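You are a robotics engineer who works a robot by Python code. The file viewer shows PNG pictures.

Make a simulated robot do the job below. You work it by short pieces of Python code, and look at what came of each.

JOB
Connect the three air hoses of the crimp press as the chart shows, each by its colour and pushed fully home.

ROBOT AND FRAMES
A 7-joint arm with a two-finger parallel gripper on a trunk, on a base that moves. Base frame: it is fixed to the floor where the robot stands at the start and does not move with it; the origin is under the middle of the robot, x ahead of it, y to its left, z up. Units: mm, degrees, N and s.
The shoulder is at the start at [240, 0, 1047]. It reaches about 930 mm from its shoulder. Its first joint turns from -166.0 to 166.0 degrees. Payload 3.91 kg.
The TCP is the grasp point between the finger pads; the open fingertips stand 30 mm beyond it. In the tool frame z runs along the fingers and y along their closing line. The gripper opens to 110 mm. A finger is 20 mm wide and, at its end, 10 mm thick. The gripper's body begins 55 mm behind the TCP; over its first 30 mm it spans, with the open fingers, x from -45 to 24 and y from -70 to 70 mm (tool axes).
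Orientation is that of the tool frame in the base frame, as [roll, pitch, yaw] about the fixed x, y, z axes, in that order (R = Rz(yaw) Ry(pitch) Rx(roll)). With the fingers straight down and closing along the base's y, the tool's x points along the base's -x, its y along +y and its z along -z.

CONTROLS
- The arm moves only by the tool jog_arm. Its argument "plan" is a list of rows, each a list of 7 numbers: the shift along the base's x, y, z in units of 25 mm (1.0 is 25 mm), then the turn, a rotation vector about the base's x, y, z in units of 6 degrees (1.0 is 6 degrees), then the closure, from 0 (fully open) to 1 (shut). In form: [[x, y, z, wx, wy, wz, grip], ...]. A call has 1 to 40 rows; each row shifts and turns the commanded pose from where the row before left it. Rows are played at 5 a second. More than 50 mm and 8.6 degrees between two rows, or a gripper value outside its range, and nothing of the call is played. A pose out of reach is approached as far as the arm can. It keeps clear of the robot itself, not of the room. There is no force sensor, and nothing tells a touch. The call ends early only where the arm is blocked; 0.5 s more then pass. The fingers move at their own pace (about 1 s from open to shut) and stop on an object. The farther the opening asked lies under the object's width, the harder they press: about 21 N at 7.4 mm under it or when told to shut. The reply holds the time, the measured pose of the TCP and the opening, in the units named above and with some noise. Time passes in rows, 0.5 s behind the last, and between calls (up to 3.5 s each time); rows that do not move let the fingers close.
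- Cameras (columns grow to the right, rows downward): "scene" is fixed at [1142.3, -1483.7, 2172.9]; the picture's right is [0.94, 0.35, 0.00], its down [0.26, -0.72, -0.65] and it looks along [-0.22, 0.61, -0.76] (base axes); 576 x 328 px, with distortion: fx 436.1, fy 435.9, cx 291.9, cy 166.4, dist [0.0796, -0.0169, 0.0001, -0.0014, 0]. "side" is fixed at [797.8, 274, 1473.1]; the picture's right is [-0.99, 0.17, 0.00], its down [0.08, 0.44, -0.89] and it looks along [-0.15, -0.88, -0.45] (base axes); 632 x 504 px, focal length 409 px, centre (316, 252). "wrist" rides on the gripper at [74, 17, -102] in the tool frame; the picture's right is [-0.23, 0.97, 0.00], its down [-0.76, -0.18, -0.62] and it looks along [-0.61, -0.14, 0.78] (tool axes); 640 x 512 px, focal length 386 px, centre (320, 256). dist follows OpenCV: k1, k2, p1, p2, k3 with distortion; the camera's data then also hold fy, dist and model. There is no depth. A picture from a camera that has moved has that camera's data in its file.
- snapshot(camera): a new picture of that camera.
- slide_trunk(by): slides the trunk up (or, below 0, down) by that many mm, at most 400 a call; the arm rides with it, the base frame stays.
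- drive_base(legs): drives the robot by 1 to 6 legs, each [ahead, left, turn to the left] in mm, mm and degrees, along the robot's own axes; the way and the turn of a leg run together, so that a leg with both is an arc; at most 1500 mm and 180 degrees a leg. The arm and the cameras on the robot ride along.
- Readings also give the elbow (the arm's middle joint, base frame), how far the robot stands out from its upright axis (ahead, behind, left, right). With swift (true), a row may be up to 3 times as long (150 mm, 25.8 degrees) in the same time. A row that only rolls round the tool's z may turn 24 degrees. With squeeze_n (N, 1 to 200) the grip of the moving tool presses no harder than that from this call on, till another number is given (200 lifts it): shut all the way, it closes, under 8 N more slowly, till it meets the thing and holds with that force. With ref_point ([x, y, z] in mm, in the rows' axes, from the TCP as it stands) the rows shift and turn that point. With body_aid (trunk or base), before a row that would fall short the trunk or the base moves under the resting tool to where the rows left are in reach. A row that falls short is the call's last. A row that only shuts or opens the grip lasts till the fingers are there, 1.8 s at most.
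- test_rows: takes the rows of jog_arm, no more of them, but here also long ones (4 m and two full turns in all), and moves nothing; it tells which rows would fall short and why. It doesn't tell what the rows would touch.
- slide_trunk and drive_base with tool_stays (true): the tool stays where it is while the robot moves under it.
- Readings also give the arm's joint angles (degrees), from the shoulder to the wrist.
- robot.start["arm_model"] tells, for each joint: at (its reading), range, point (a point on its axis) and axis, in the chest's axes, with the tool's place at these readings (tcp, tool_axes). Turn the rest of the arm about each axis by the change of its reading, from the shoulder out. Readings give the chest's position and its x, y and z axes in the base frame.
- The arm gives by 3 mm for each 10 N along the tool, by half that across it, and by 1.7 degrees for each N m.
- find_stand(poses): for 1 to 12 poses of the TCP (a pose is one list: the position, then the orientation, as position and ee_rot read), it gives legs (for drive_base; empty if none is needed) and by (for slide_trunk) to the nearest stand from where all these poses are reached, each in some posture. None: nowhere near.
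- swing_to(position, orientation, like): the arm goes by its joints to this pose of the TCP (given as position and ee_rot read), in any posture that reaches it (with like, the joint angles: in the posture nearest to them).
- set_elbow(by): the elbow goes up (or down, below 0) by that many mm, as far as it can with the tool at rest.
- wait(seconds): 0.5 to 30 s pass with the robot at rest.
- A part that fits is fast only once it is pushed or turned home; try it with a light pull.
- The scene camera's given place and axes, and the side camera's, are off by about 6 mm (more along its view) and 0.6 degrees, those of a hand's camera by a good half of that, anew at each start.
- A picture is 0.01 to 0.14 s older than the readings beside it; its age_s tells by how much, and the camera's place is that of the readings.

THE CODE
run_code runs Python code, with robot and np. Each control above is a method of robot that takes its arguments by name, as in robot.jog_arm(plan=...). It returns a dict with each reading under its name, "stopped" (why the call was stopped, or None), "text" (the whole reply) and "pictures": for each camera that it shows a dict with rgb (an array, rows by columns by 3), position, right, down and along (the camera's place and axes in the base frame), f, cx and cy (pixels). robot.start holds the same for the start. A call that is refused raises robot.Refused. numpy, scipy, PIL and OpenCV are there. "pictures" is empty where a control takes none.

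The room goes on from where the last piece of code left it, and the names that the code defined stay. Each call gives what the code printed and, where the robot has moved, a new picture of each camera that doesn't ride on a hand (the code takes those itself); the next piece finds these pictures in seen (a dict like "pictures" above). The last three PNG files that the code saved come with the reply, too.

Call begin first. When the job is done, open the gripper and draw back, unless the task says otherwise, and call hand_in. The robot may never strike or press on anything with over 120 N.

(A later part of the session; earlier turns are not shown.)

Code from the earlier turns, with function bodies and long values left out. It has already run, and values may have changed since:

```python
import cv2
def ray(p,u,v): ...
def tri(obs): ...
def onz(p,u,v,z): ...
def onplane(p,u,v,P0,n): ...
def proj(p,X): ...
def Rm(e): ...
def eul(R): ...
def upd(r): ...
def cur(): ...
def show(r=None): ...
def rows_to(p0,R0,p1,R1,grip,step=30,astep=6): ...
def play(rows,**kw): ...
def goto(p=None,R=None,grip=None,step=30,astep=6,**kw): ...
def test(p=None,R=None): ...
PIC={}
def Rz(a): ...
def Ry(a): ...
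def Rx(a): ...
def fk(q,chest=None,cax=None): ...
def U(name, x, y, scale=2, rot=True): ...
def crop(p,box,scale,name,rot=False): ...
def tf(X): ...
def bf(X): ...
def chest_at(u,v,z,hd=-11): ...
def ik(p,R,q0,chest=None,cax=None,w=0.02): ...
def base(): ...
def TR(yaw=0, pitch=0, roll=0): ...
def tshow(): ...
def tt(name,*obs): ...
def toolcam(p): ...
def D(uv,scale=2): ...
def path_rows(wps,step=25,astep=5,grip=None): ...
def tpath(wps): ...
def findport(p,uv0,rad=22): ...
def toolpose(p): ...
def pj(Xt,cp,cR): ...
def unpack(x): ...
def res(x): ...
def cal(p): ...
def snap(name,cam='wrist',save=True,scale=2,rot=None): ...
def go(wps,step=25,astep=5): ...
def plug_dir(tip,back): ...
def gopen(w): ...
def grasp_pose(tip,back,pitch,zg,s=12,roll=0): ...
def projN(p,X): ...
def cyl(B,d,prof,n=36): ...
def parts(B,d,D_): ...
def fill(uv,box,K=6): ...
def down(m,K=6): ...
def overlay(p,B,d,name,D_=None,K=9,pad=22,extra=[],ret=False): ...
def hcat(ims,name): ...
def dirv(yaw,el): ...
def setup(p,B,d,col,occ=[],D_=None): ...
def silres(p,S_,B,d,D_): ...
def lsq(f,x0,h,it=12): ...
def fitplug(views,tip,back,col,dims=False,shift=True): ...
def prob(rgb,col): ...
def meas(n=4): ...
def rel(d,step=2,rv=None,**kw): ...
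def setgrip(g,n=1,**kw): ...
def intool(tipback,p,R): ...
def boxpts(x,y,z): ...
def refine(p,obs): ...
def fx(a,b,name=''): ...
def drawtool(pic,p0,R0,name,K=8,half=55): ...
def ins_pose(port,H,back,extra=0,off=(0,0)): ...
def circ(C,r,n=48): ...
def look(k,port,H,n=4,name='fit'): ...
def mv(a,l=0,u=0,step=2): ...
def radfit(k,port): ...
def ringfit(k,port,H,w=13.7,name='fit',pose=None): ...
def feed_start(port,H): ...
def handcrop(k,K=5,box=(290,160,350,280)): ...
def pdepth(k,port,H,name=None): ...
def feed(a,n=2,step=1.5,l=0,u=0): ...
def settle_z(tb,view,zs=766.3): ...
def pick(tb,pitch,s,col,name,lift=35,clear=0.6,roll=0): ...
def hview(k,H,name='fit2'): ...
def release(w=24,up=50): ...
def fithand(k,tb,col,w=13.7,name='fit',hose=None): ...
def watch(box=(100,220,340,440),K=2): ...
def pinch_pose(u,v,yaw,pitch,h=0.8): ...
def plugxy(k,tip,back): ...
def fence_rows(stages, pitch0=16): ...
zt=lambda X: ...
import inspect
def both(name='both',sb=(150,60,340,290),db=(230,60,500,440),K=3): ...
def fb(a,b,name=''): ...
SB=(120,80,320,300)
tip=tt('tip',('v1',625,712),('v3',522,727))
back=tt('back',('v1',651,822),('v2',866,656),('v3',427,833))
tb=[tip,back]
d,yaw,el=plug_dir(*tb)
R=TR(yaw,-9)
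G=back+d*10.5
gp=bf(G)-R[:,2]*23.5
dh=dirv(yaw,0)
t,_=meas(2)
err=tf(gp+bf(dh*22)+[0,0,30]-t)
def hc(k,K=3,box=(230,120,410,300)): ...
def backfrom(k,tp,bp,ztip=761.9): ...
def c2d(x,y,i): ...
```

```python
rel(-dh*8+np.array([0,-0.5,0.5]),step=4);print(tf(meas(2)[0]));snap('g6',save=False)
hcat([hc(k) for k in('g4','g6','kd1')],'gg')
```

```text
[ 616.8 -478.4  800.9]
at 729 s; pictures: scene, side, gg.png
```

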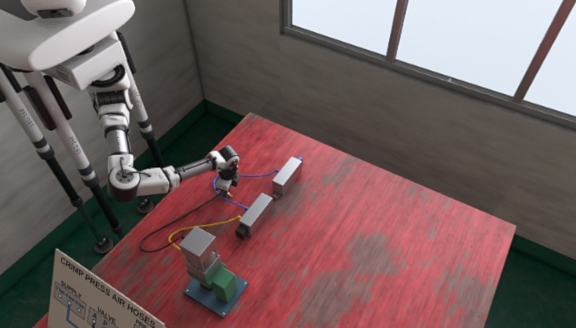

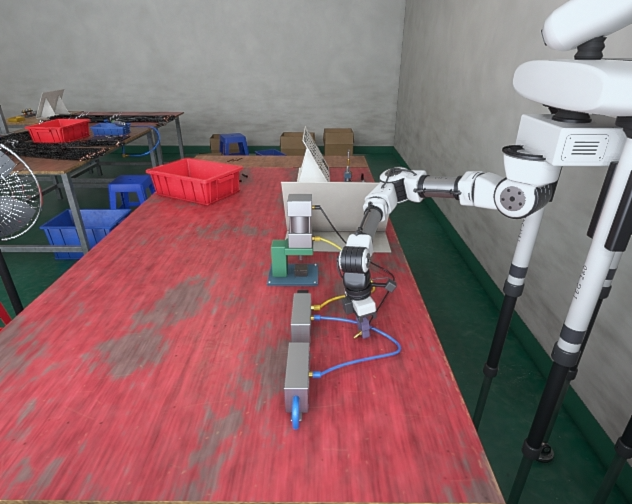

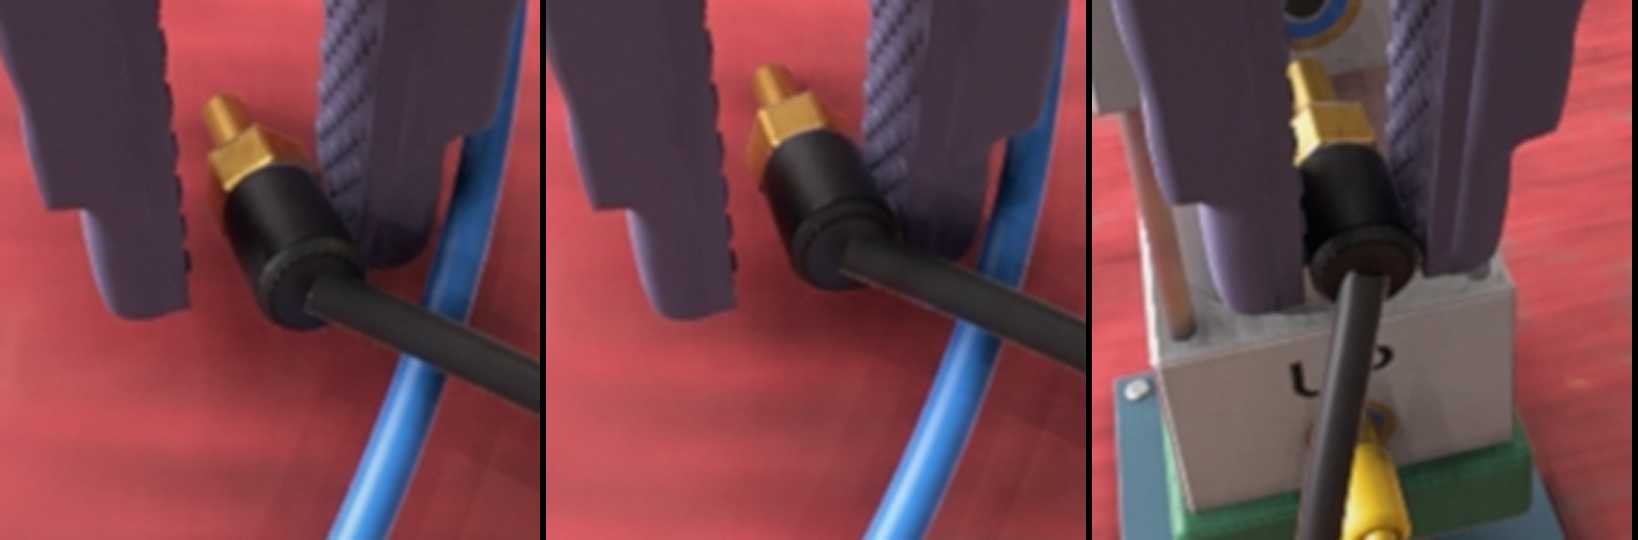

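```python
t_,b_=backfrom('g6',c2d(771,77,1),c2d(843,252,1));print(t_,b_,plug_dir(t_,b_)[1:],intool([t_,b_],PIC['g6']['tcp'],PIC['g6']['R']))
setgrip(gopen(16.5));setgrip(1.0);meas(3);tshow();snap('g7',save=False)
hcat([hc(k) for k in('g6','g7','kd1')],'gg')
```

```text
[ 639.5 -472.7  761.9] [ 604.4 -483.8  785.2] (np.float64(17.478221193956276), np.float64(-32.32810236574046)) [array([-29.1,  -1.3,  35.2]), array([11. , -2.3, 18. ])]
t 731.4 uvz [ 617.  -478.3  800.9] toolz [-0.154, -0.036, -0.987] w 13.6 q [46.8, 83.1, -108.0, 115.4, 83.6, -81.9, 54.3] elb [ 504.4 -791.4 1093. ] ch 1148.0 None
at 731 s; pictures: scene, side, gg.png
```

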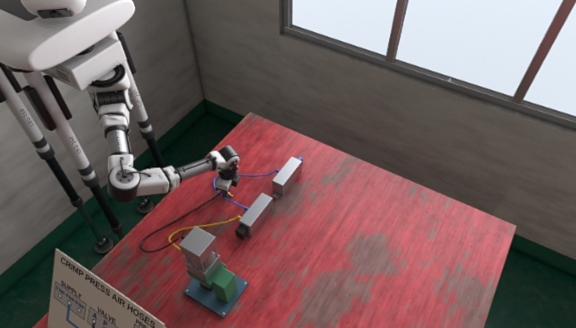

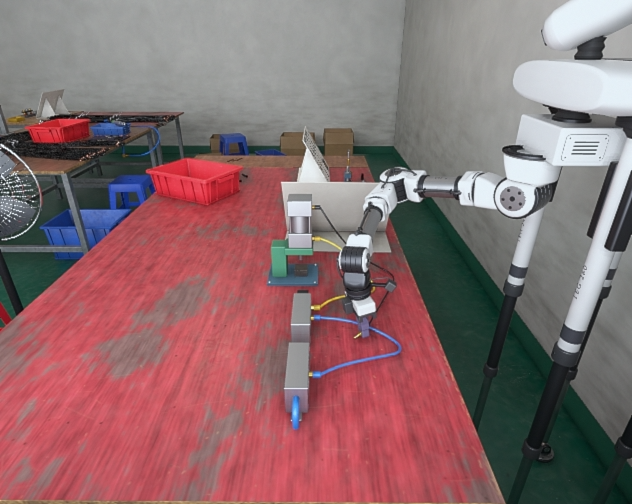

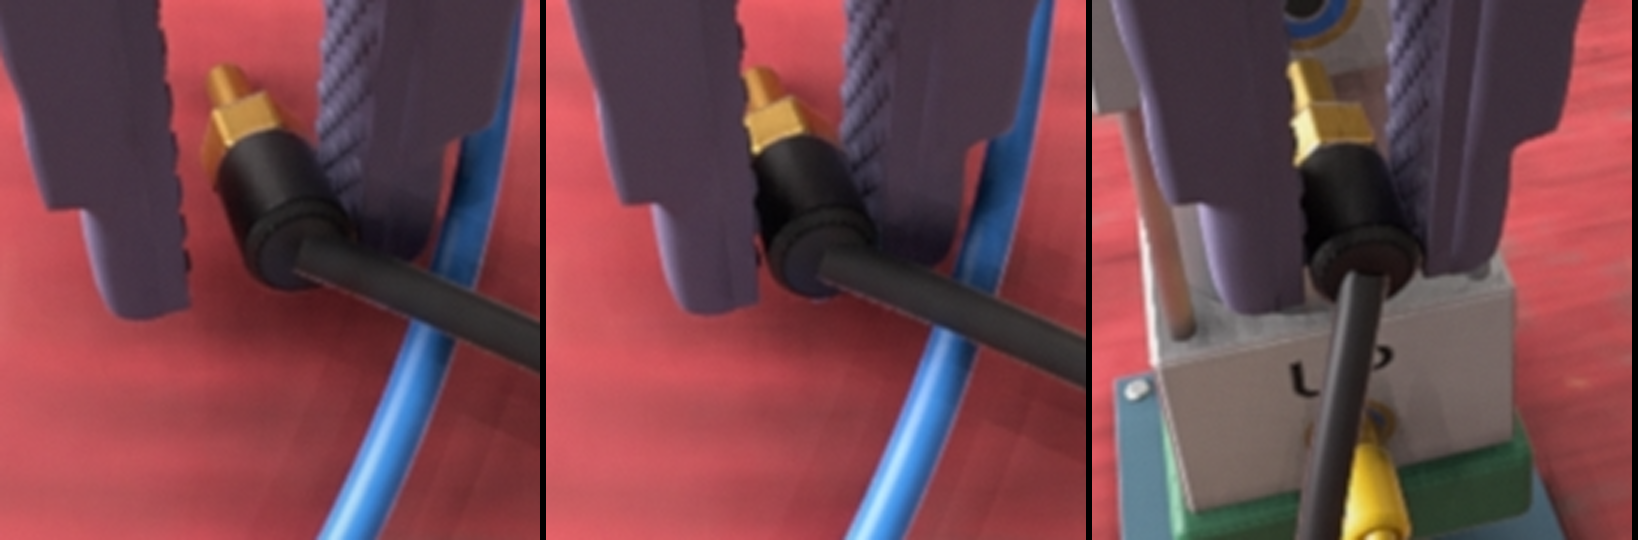

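```python
pg,Rg=meas(4);snap('g7',save=False);PIC['g7']['tcp'],PIC['g7']['R']
t_,b_=backfrom('g7',c2d(760,80,1),c2d(824,257,1));H2=intool([t_,b_],PIC['g7']['tcp'],PIC['g7']['R']);print(H2,plug_dir(*H2))
rel([0,0,40],step=5);meas(2);snap('g8');hview('g8',H2)
```

```text
[array([-28.9,   0.4,  35.2]), array([11.1,  0.1, 18. ])] (array([-0.9,  0. ,  0.4]), np.float64(179.45654012888815), np.float64(23.25141363878358))
at 736 s; pictures: scene, side, g8.png, fit2.png
```

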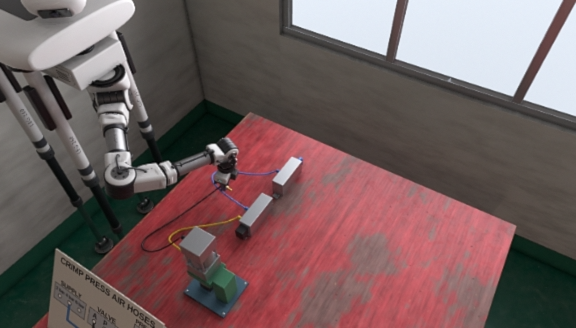

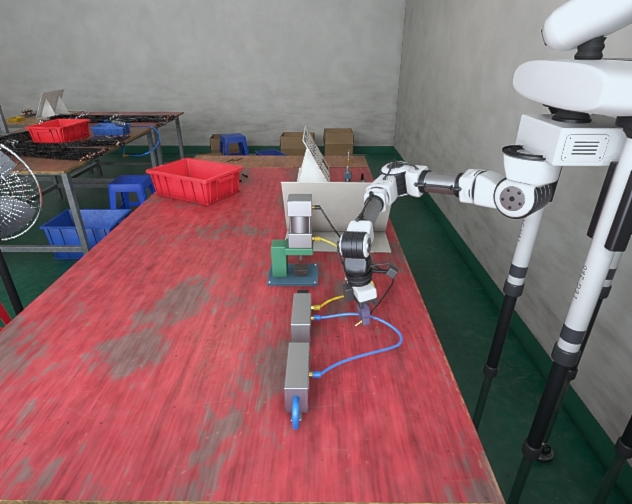

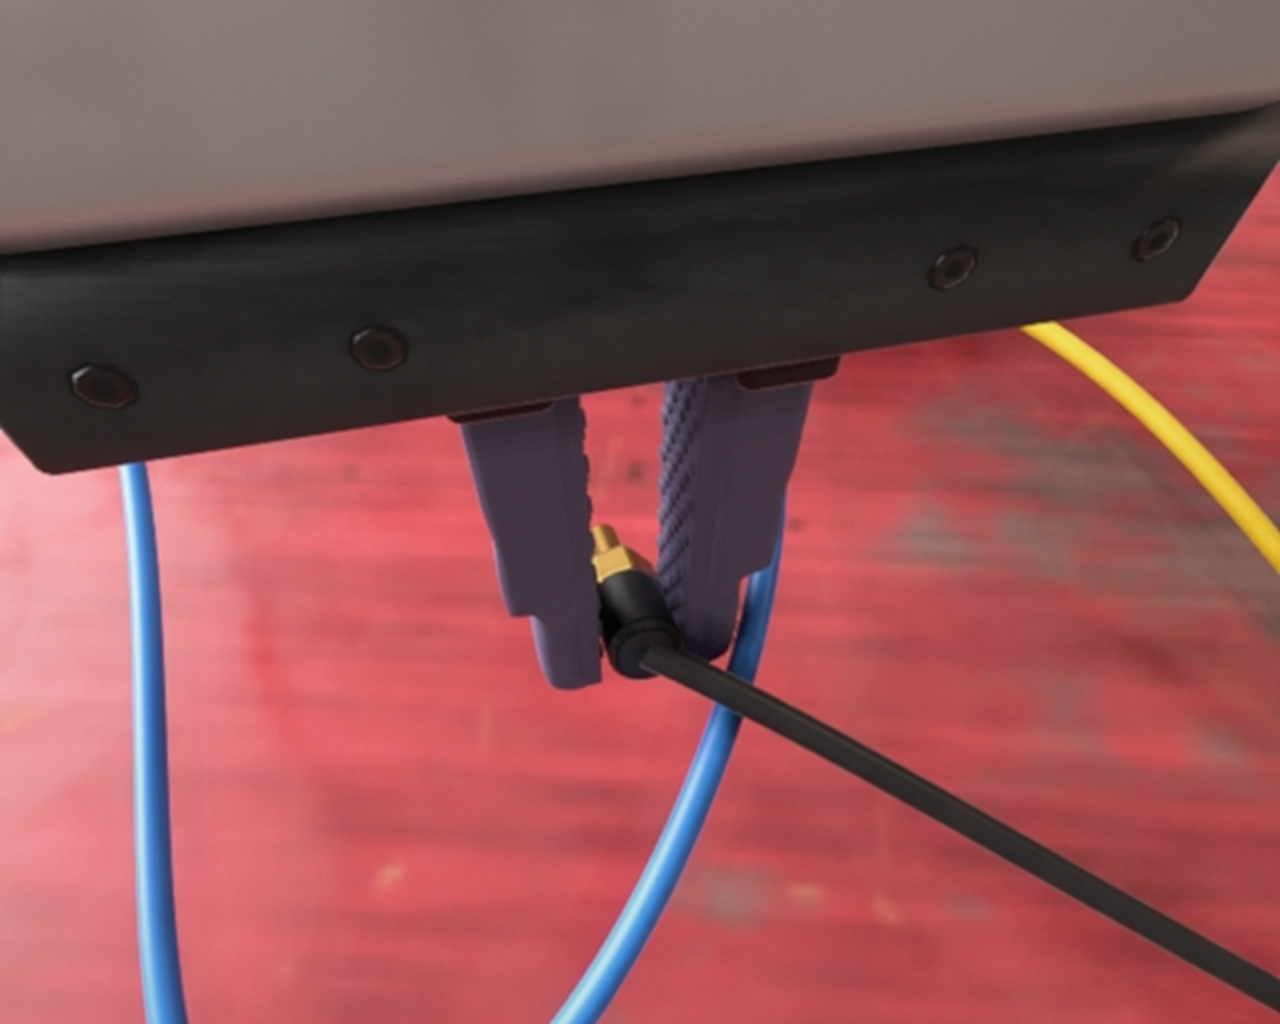

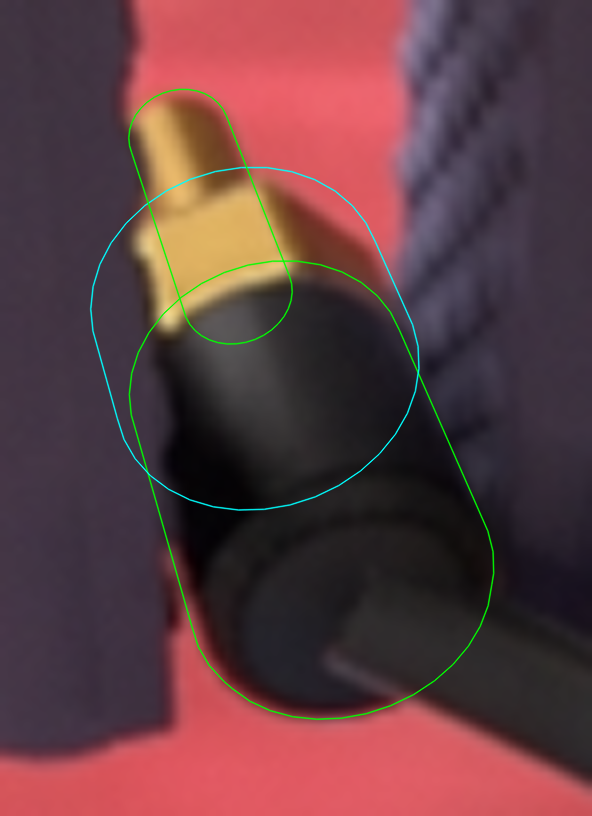

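```python
H=[np.array([-29.2,0.3,35.4]),np.array([11.3,0.25,18.0])]
rel([0,45,0],step=6);upd(robot.wait(seconds=0.5));snap('g9')
pp,R=ins_pose('A',H,45);print(tf(pp))
go([(bf([660,-445,840]),TR(6,12)),(pp,R)],step=8,astep=3);snap('g10');both('b1',sb=SB)
```

```text
[ 673.4 -463.9  820.2]
5 every row is in reach
t 741.1 uvz [ 673.6 -463.8  820.3] toolz [0.388, 0.004, -0.922] w 13.6 q [49.0, 83.4, -110.0, 125.0, 49.4, -74.4, 84.6] elb [ 497.8 -801.3 1095.1] ch 1151.3 None
at 741 s; pictures: scene, side, g9.png, g10.png, b1.png
```

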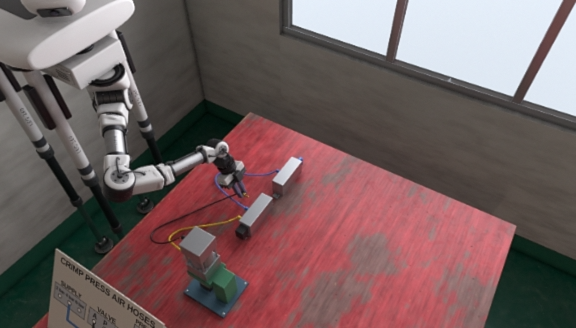

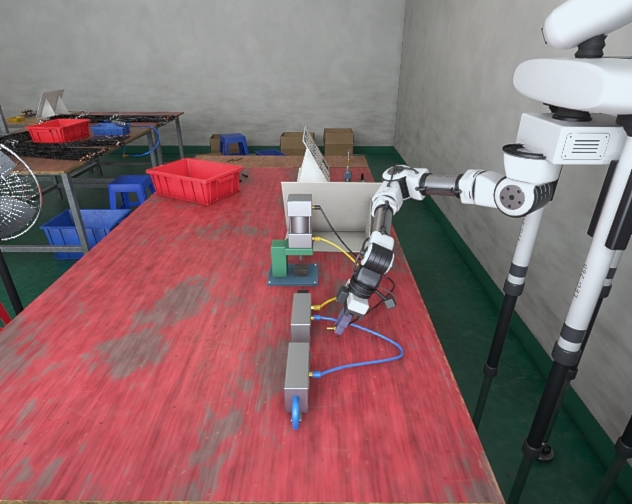

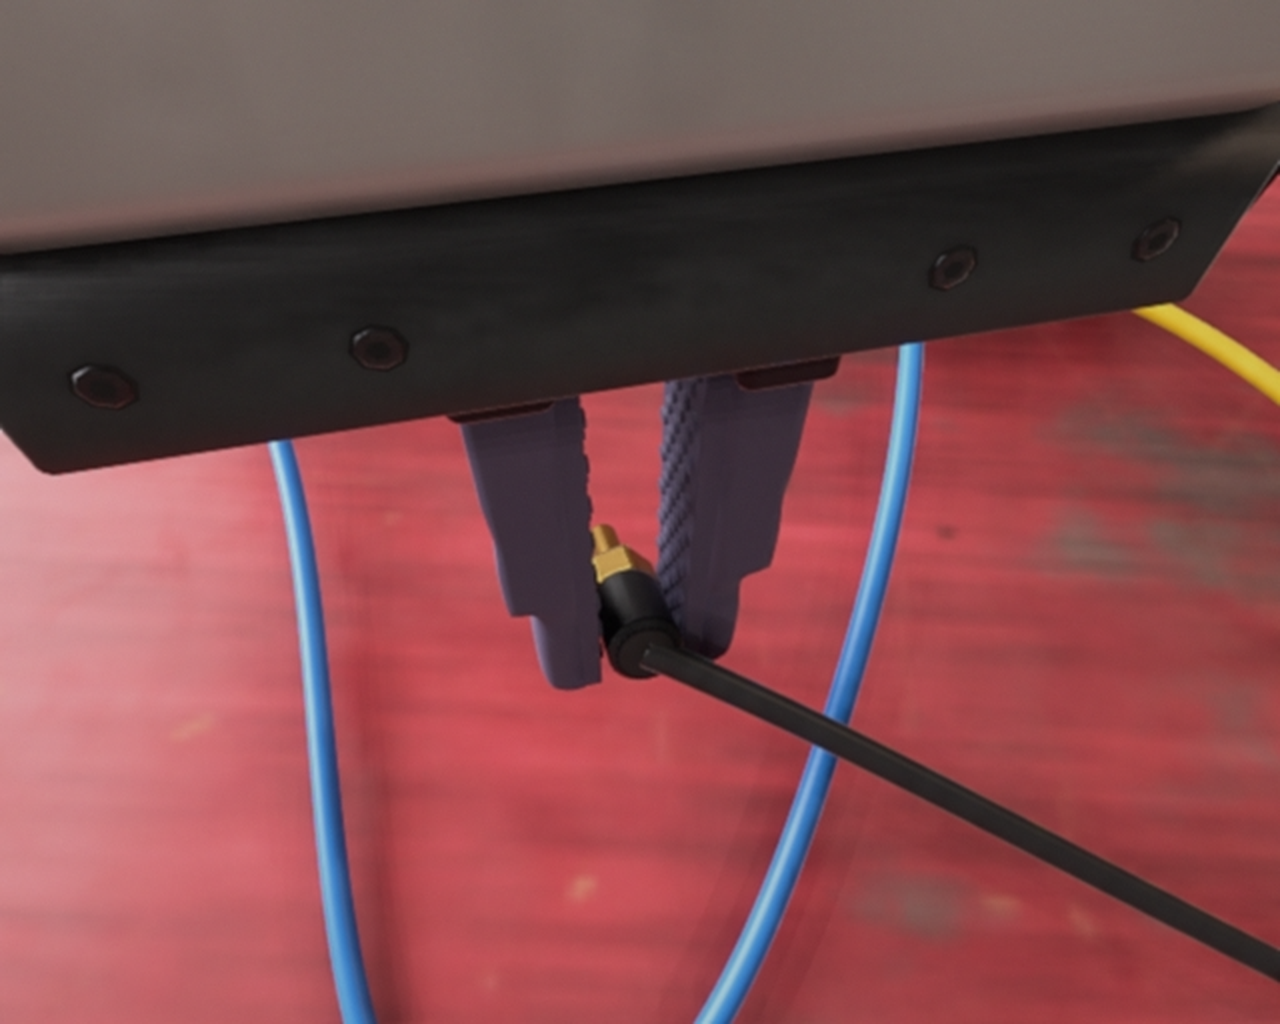

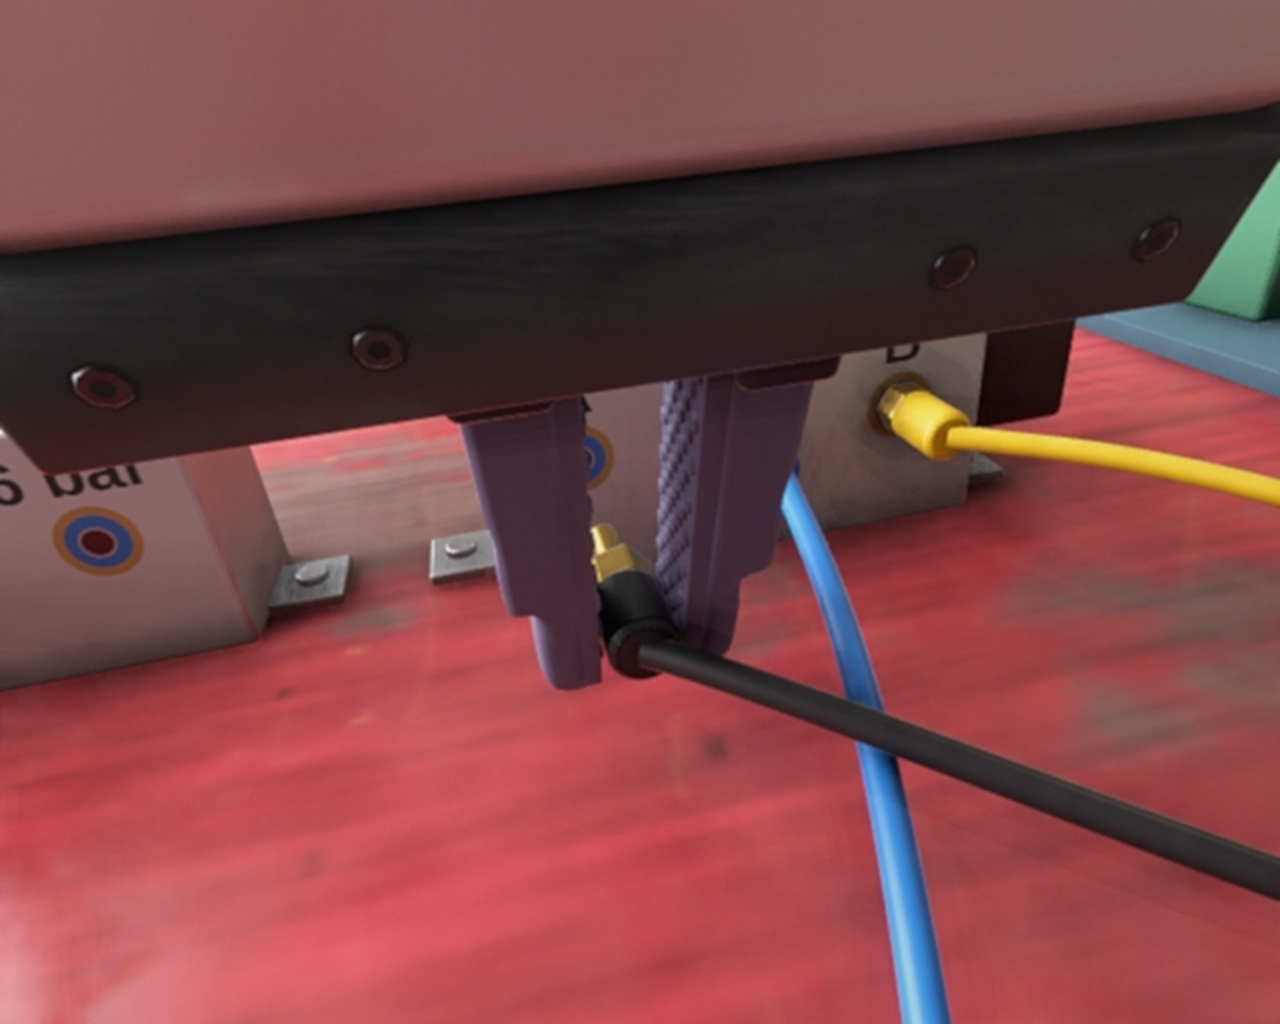

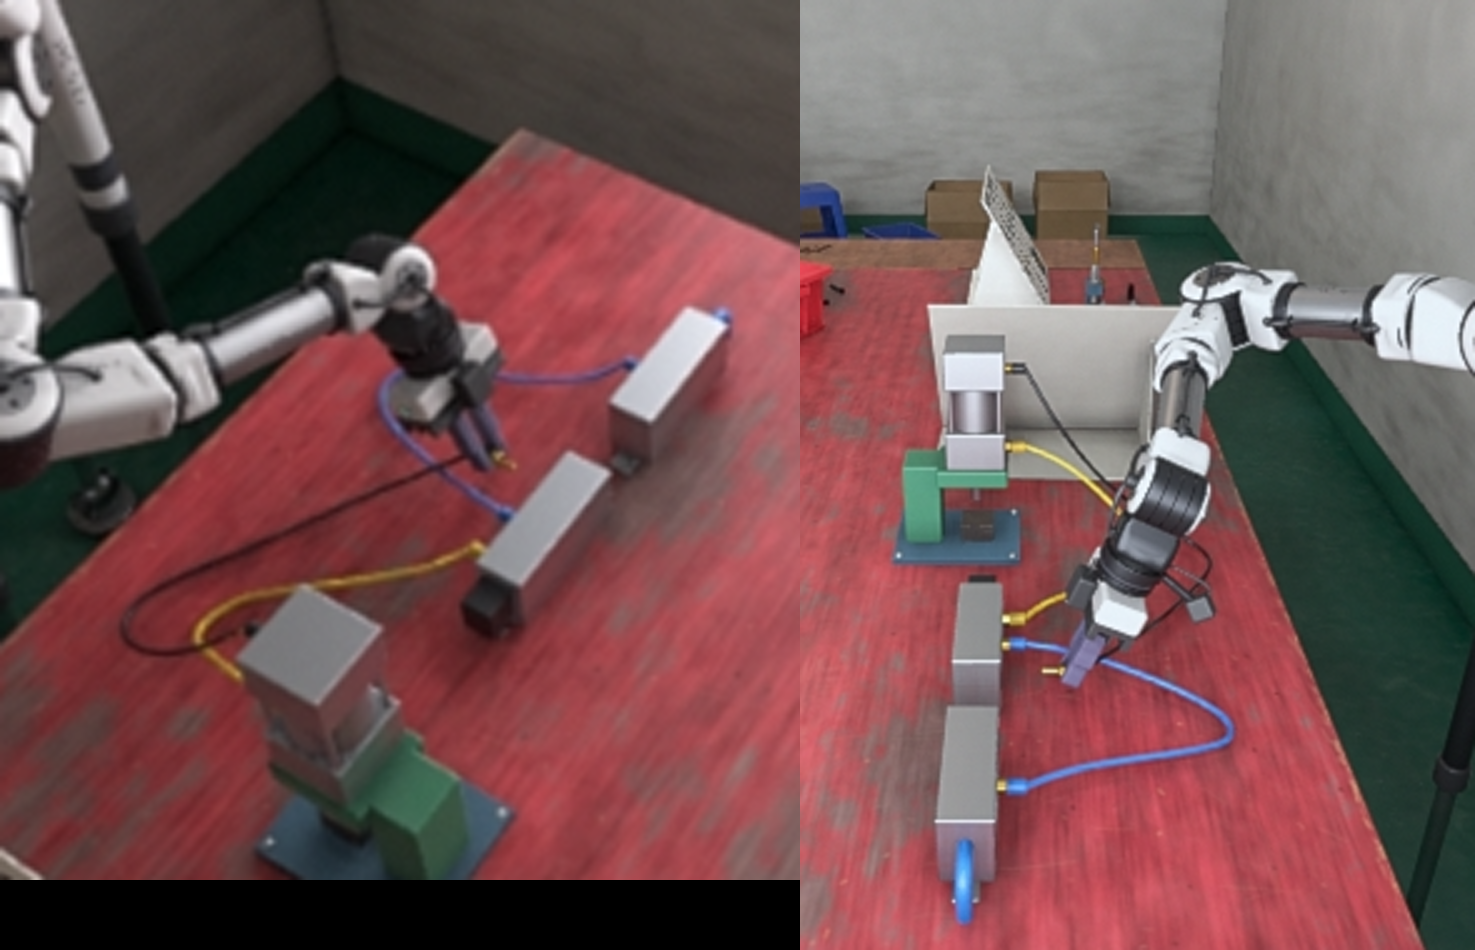

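```python
pp,R=ins_pose('A',H,16,off=(2,-1));goto(pp,R,step=5)
e=look('ka1','A',H,name='fit2');print(e)
mv(e[0]-4.5,e[1],e[2],step=3);e=look('ka2','A',H);print(e)
```

```text
port seen off [0.72, 0.21] | port-tip: ahead 14.44 left -2.97 up -0.45 | plug yaw 0.9 el 0.3 cost 1.05
[14.4 -3.  -0.5]
port seen off [0.49, 0.54] | port-tip: ahead 3.45 left 0.62 up 1.06 | plug yaw 0.9 el 0.4 cost 0.82
[3.4 0.6 1.1]
at 747 s; pictures: scene, side, fit2.png, fit.png
```

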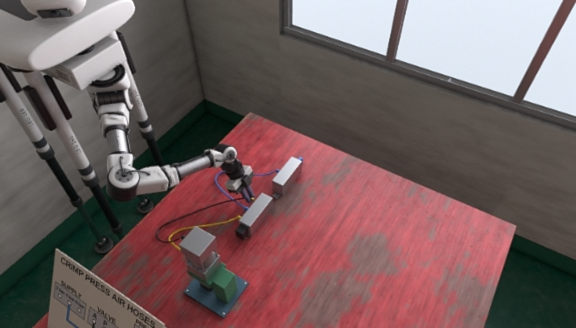

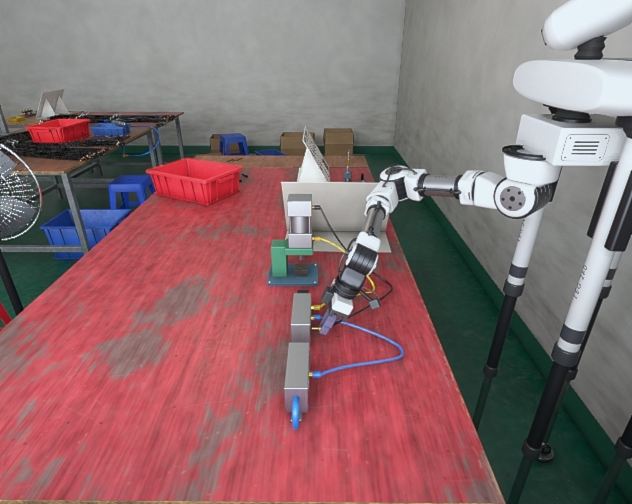

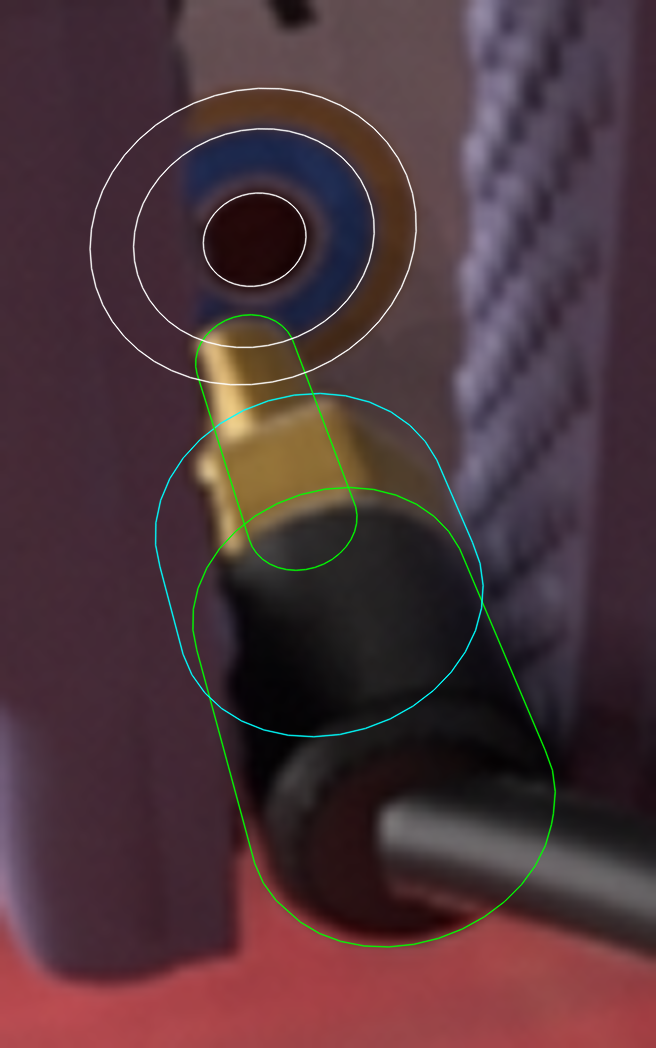

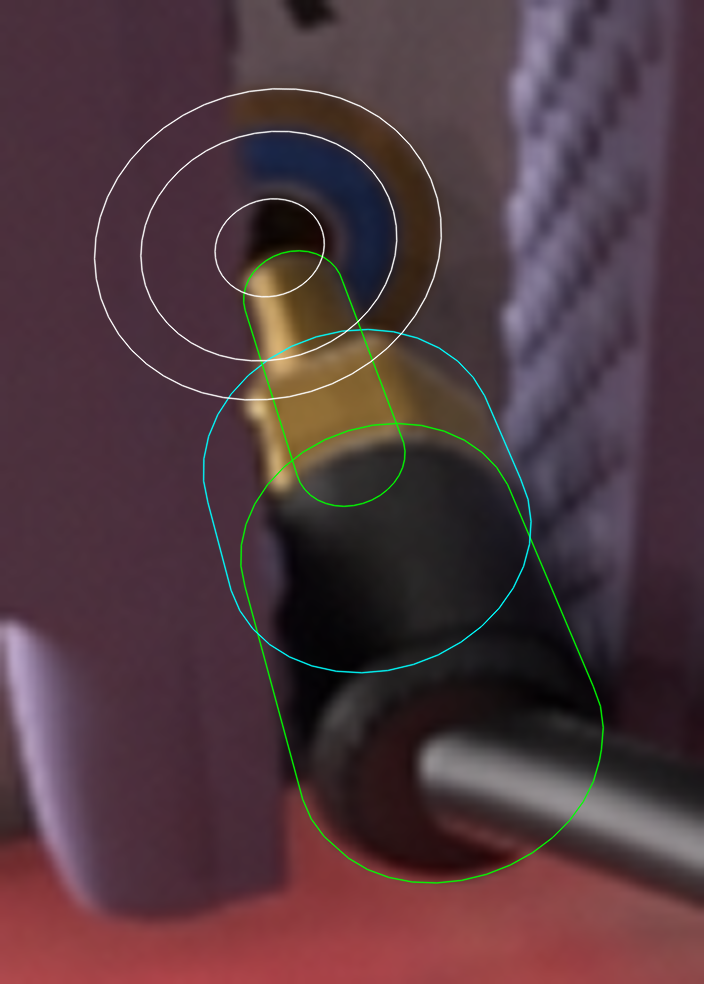

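```python
mv(0,e[1]*0.85,e[2]*0.7);e=look('ka3','A',H);print(e)
if abs(e[1])>0.6 or abs(e[2])>0.9:
    mv(0,e[1]*0.7,e[2]*0.5);e=look('ka3','A',H);print(e)
feed_start('A',H)
for a in (3.5,3,3):
    d,l=feed(a)
    if l>3.2: break
```

```text
port seen off [0.08, 0.03] | port-tip: ahead 5.94 left -0.54 up -0.96 | plug yaw 0.9 el 0.4 cost 0.89
[ 5.9 -0.5 -1. ]
port seen off [0.42, -0.06] | port-tip: ahead 4.75 left -0.33 up 0.71 | plug yaw 0.9 el 0.4 cost 1.16
[ 4.7 -0.3  0.7]
cmd 3.5 depth -2.4 (pic -2.4, lat 0.0) lag 1.1 left -1.5 up 1.2 rot [-0.0, 0.05, 0.0] w 13.6
cmd 6.5 depth 0.8 (pic 0.2, lat 0.5) lag 0.9 left -0.9 up -0.6 rot [-0.0, 0.1, 0.1] w 13.6
cmd 9.5 depth 3.3 (pic 4.1, lat 0.2) lag 1.4 left -1.9 up 1.7 rot [-0.0, -0.0, -0.0] w 13.6
at 757 s; pictures: scene, side, fit.png, feed.png
```

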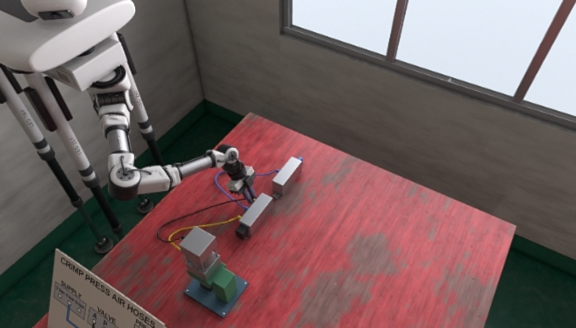

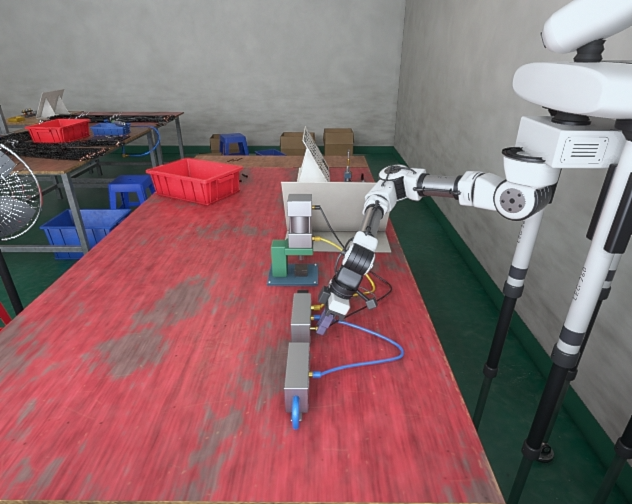

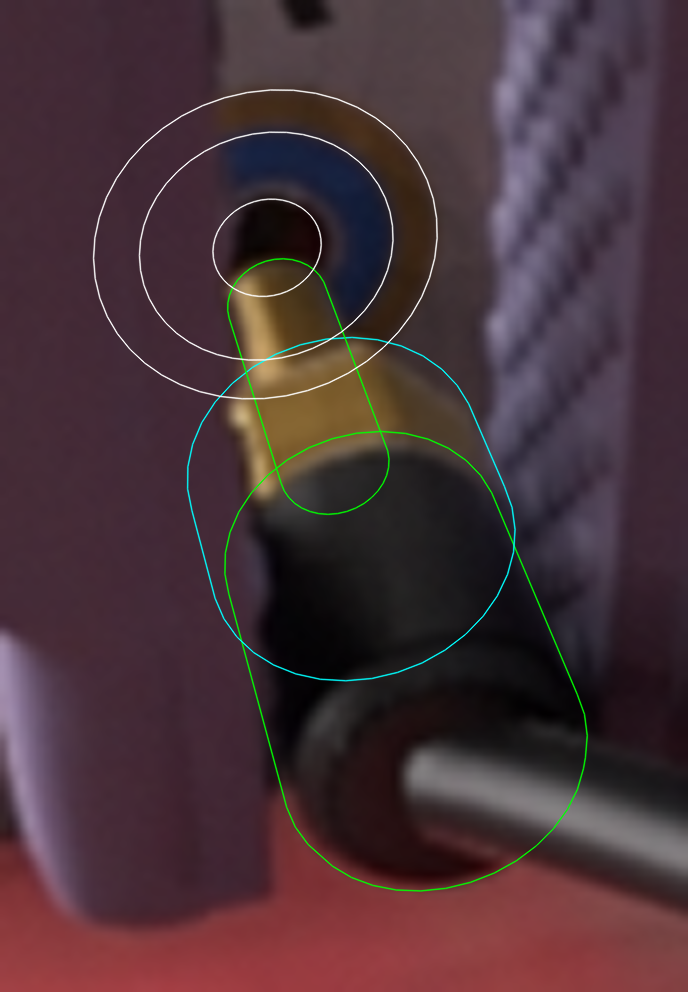

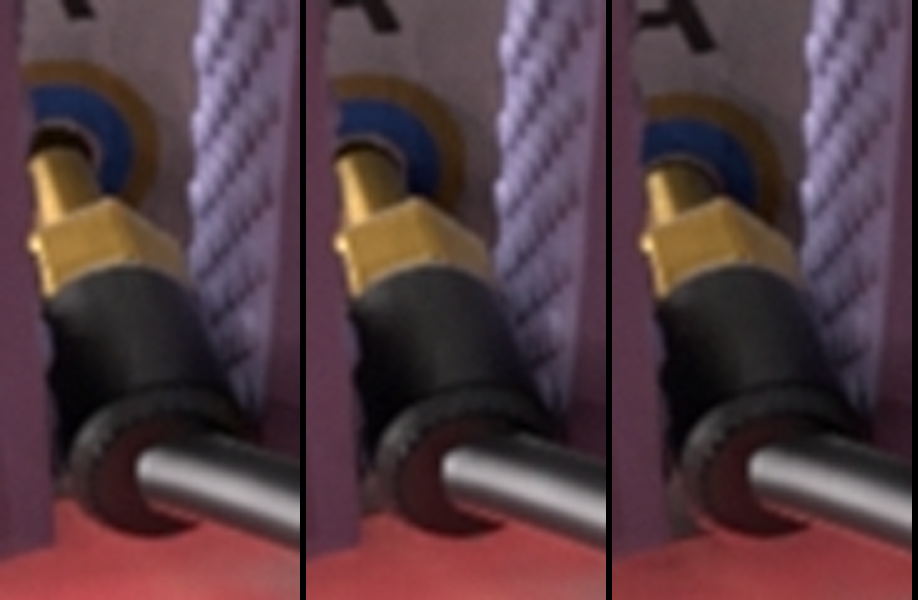

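```python
for a in (4,4,3,3,2,1.5,1.5,1.5):
    d,l=feed(a)
    if d>17.2 or l>10.5: break
```

```text
cmd 13.5 depth 6.3 (pic 6.6, lat 0.2) lag 2.4 left -0.3 up 1.2 rot [-0.0, 0.2, 0.05] w 13.6
cmd 17.5 depth 10.8 (pic 11.2, lat 0.2) lag 1.9 left 0.2 up 1.0 rot [-0.0, 0.2, 0.1] w 13.6
cmd 20.5 depth 11.5 (pic 12.2, lat 0.2) lag 4.2 left -0.0 up 1.5 rot [-0.0, 0.3, 0.0] w 13.6
cmd 23.5 depth 12.7 (pic 13.3, lat 0.1) lag 6.1 left -0.6 up 1.3 rot [-0.01, 0.5, 0.15] w 13.6
cmd 25.5 depth 13.3 (pic 14.1, lat 0.1) lag 7.4 left -0.3 up 0.5 rot [-0.01, 0.8, 0.2] w 13.6
cmd 27.0 depth 16.7 (pic 17.7, lat 0.1) lag 5.5 left -0.8 up 0.9 rot [-0.01, 0.6, 0.3] w 13.6
cmd 28.5 depth 17.5 (pic 15.4, lat -1.9) lag 6.3 left -0.4 up 0.8 rot [-0.06, 0.65, 0.13] w 13.6
at 766 s; pictures: scene, side, feed.png
```

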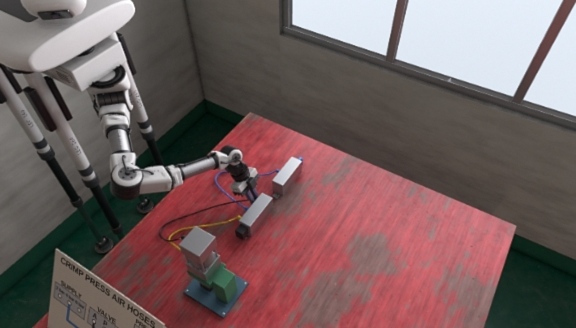

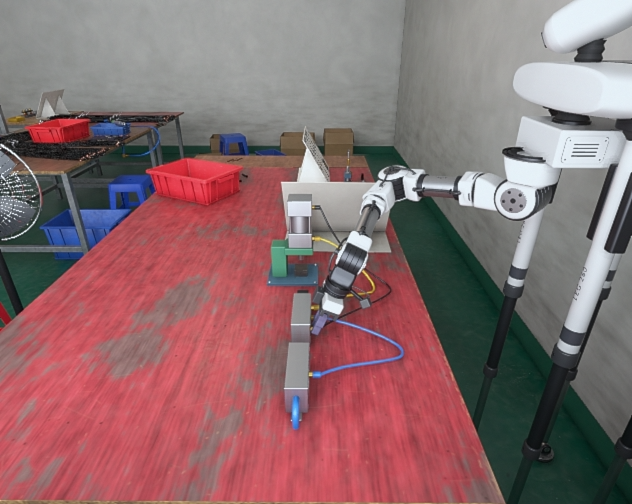

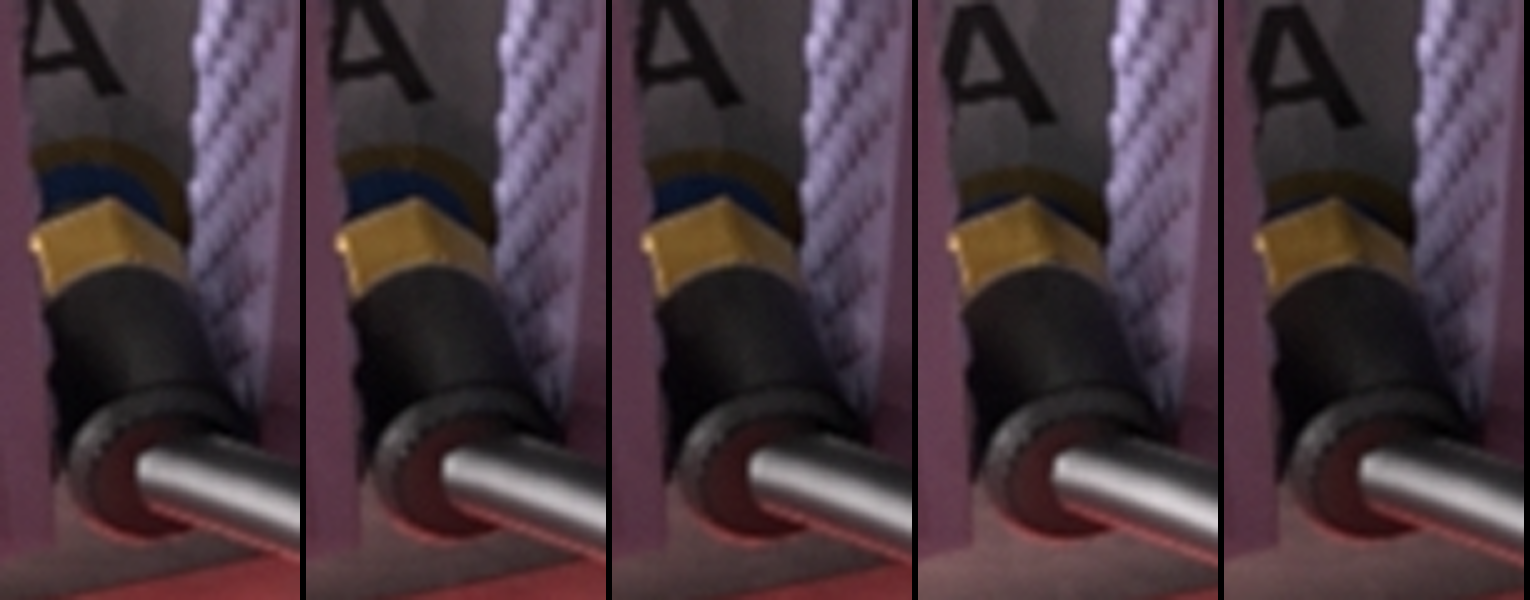

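```python
for a in (1.5,1.5,-8,-4,10,-6): feed(a)
```

```text
cmd 30.0 depth 17.5 (pic 15.5, lat -1.9) lag 7.8 left -0.4 up 0.8 rot [-0.06, 0.85, 0.08] w 13.6
cmd 31.5 depth 17.6 (pic 15.4, lat -1.9) lag 9.2 left -0.2 up 0.7 rot [-0.02, 1.0, 0.2] w 13.6
cmd 23.5 depth 17.5 (pic 15.3, lat -2.0) lag 1.3 left -0.3 up 0.9 rot [0.09, 0.15, 0.14] w 13.6
cmd 19.5 depth 17.1 (pic 17.8, lat -0.1) lag -2.3 left -0.7 up 0.3 rot [0.01, -0.4, 0.15] w 13.6
cmd 29.5 depth 17.2 (pic 18.3, lat -0.1) lag 7.6 left -0.6 up 0.3 rot [0.08, 0.5, 0.24] w 13.6
cmd 23.5 depth 17.1 (pic 18.2, lat -0.1) lag 1.6 left -0.6 up 0.3 rot [0.18, 0.1, 0.28] w 13.6
at 775 s; pictures: scene, side, feed.png
```

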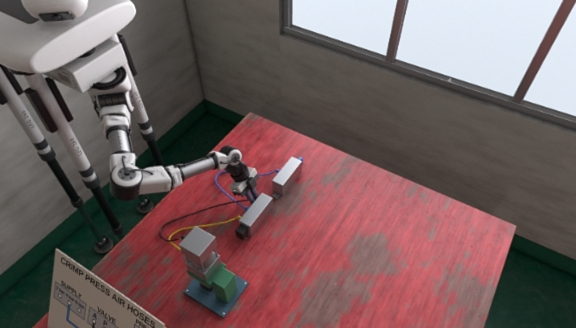

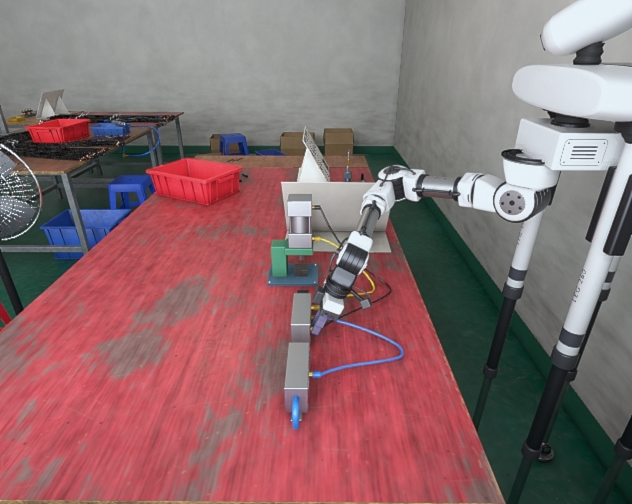

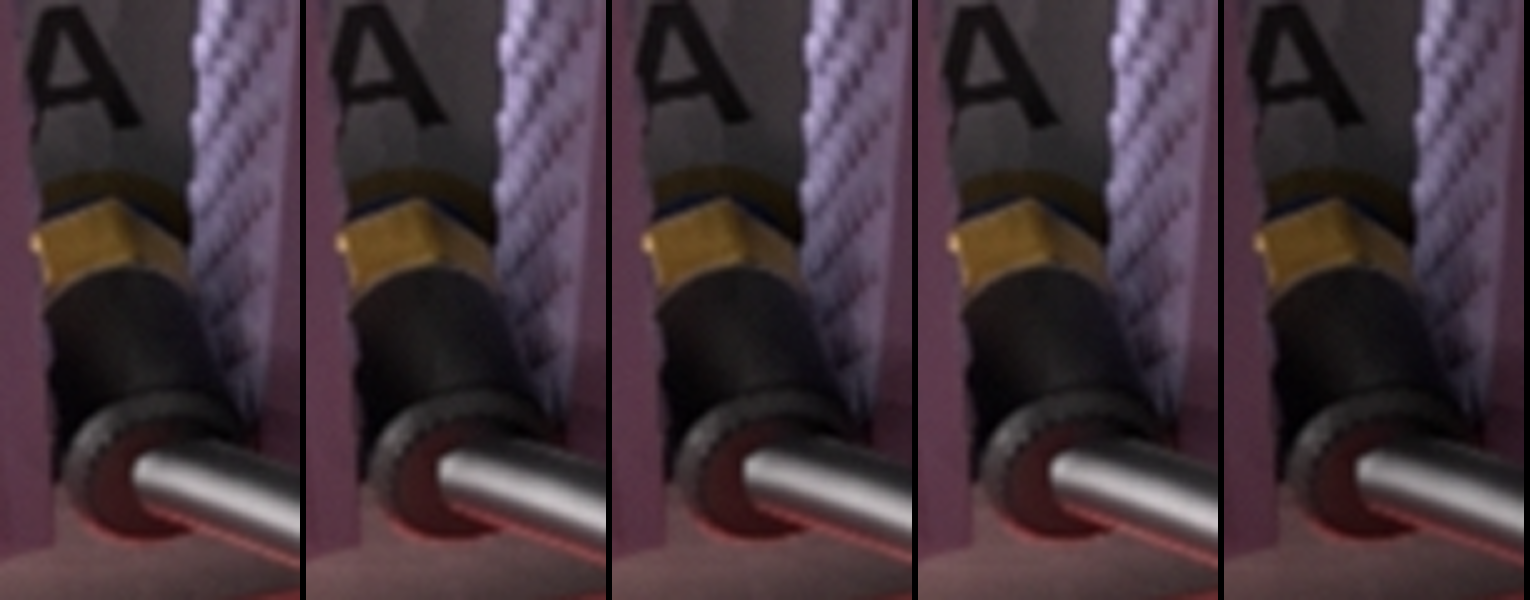

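```python
for a in (-7.5,13.5,-7.3): feed(a)
release()
snap('rel2')
```

```text
cmd 16.0 depth 16.1 (pic 12.5, lat -2.2) lag -4.8 left -0.5 up 1.1 rot [0.19, -0.6, 0.28] w 13.6
cmd 29.5 depth 17.0 (pic 15.4, lat -1.9) lag 7.8 left -0.2 up 2.2 rot [-0.1, 0.7, -0.09] w 13.6
cmd 22.2 depth 17.0 (pic 18.2, lat -0.2) lag 0.5 left -0.2 up 2.4 rot [0.0, -0.05, -0.2] w 13.6
t 783.8 uvz [ 709.3 -462.5  866. ] toolz [0.403, 0.007, -0.915] w 23.8 q [47.6, 88.7, -103.9, 121.9, 57.6, -73.7, 80.3] elb [ 504.6 -795.6 1127.8] ch 1143.8 None
at 784 s; pictures: scene, side, feed.png, rel2.png
```

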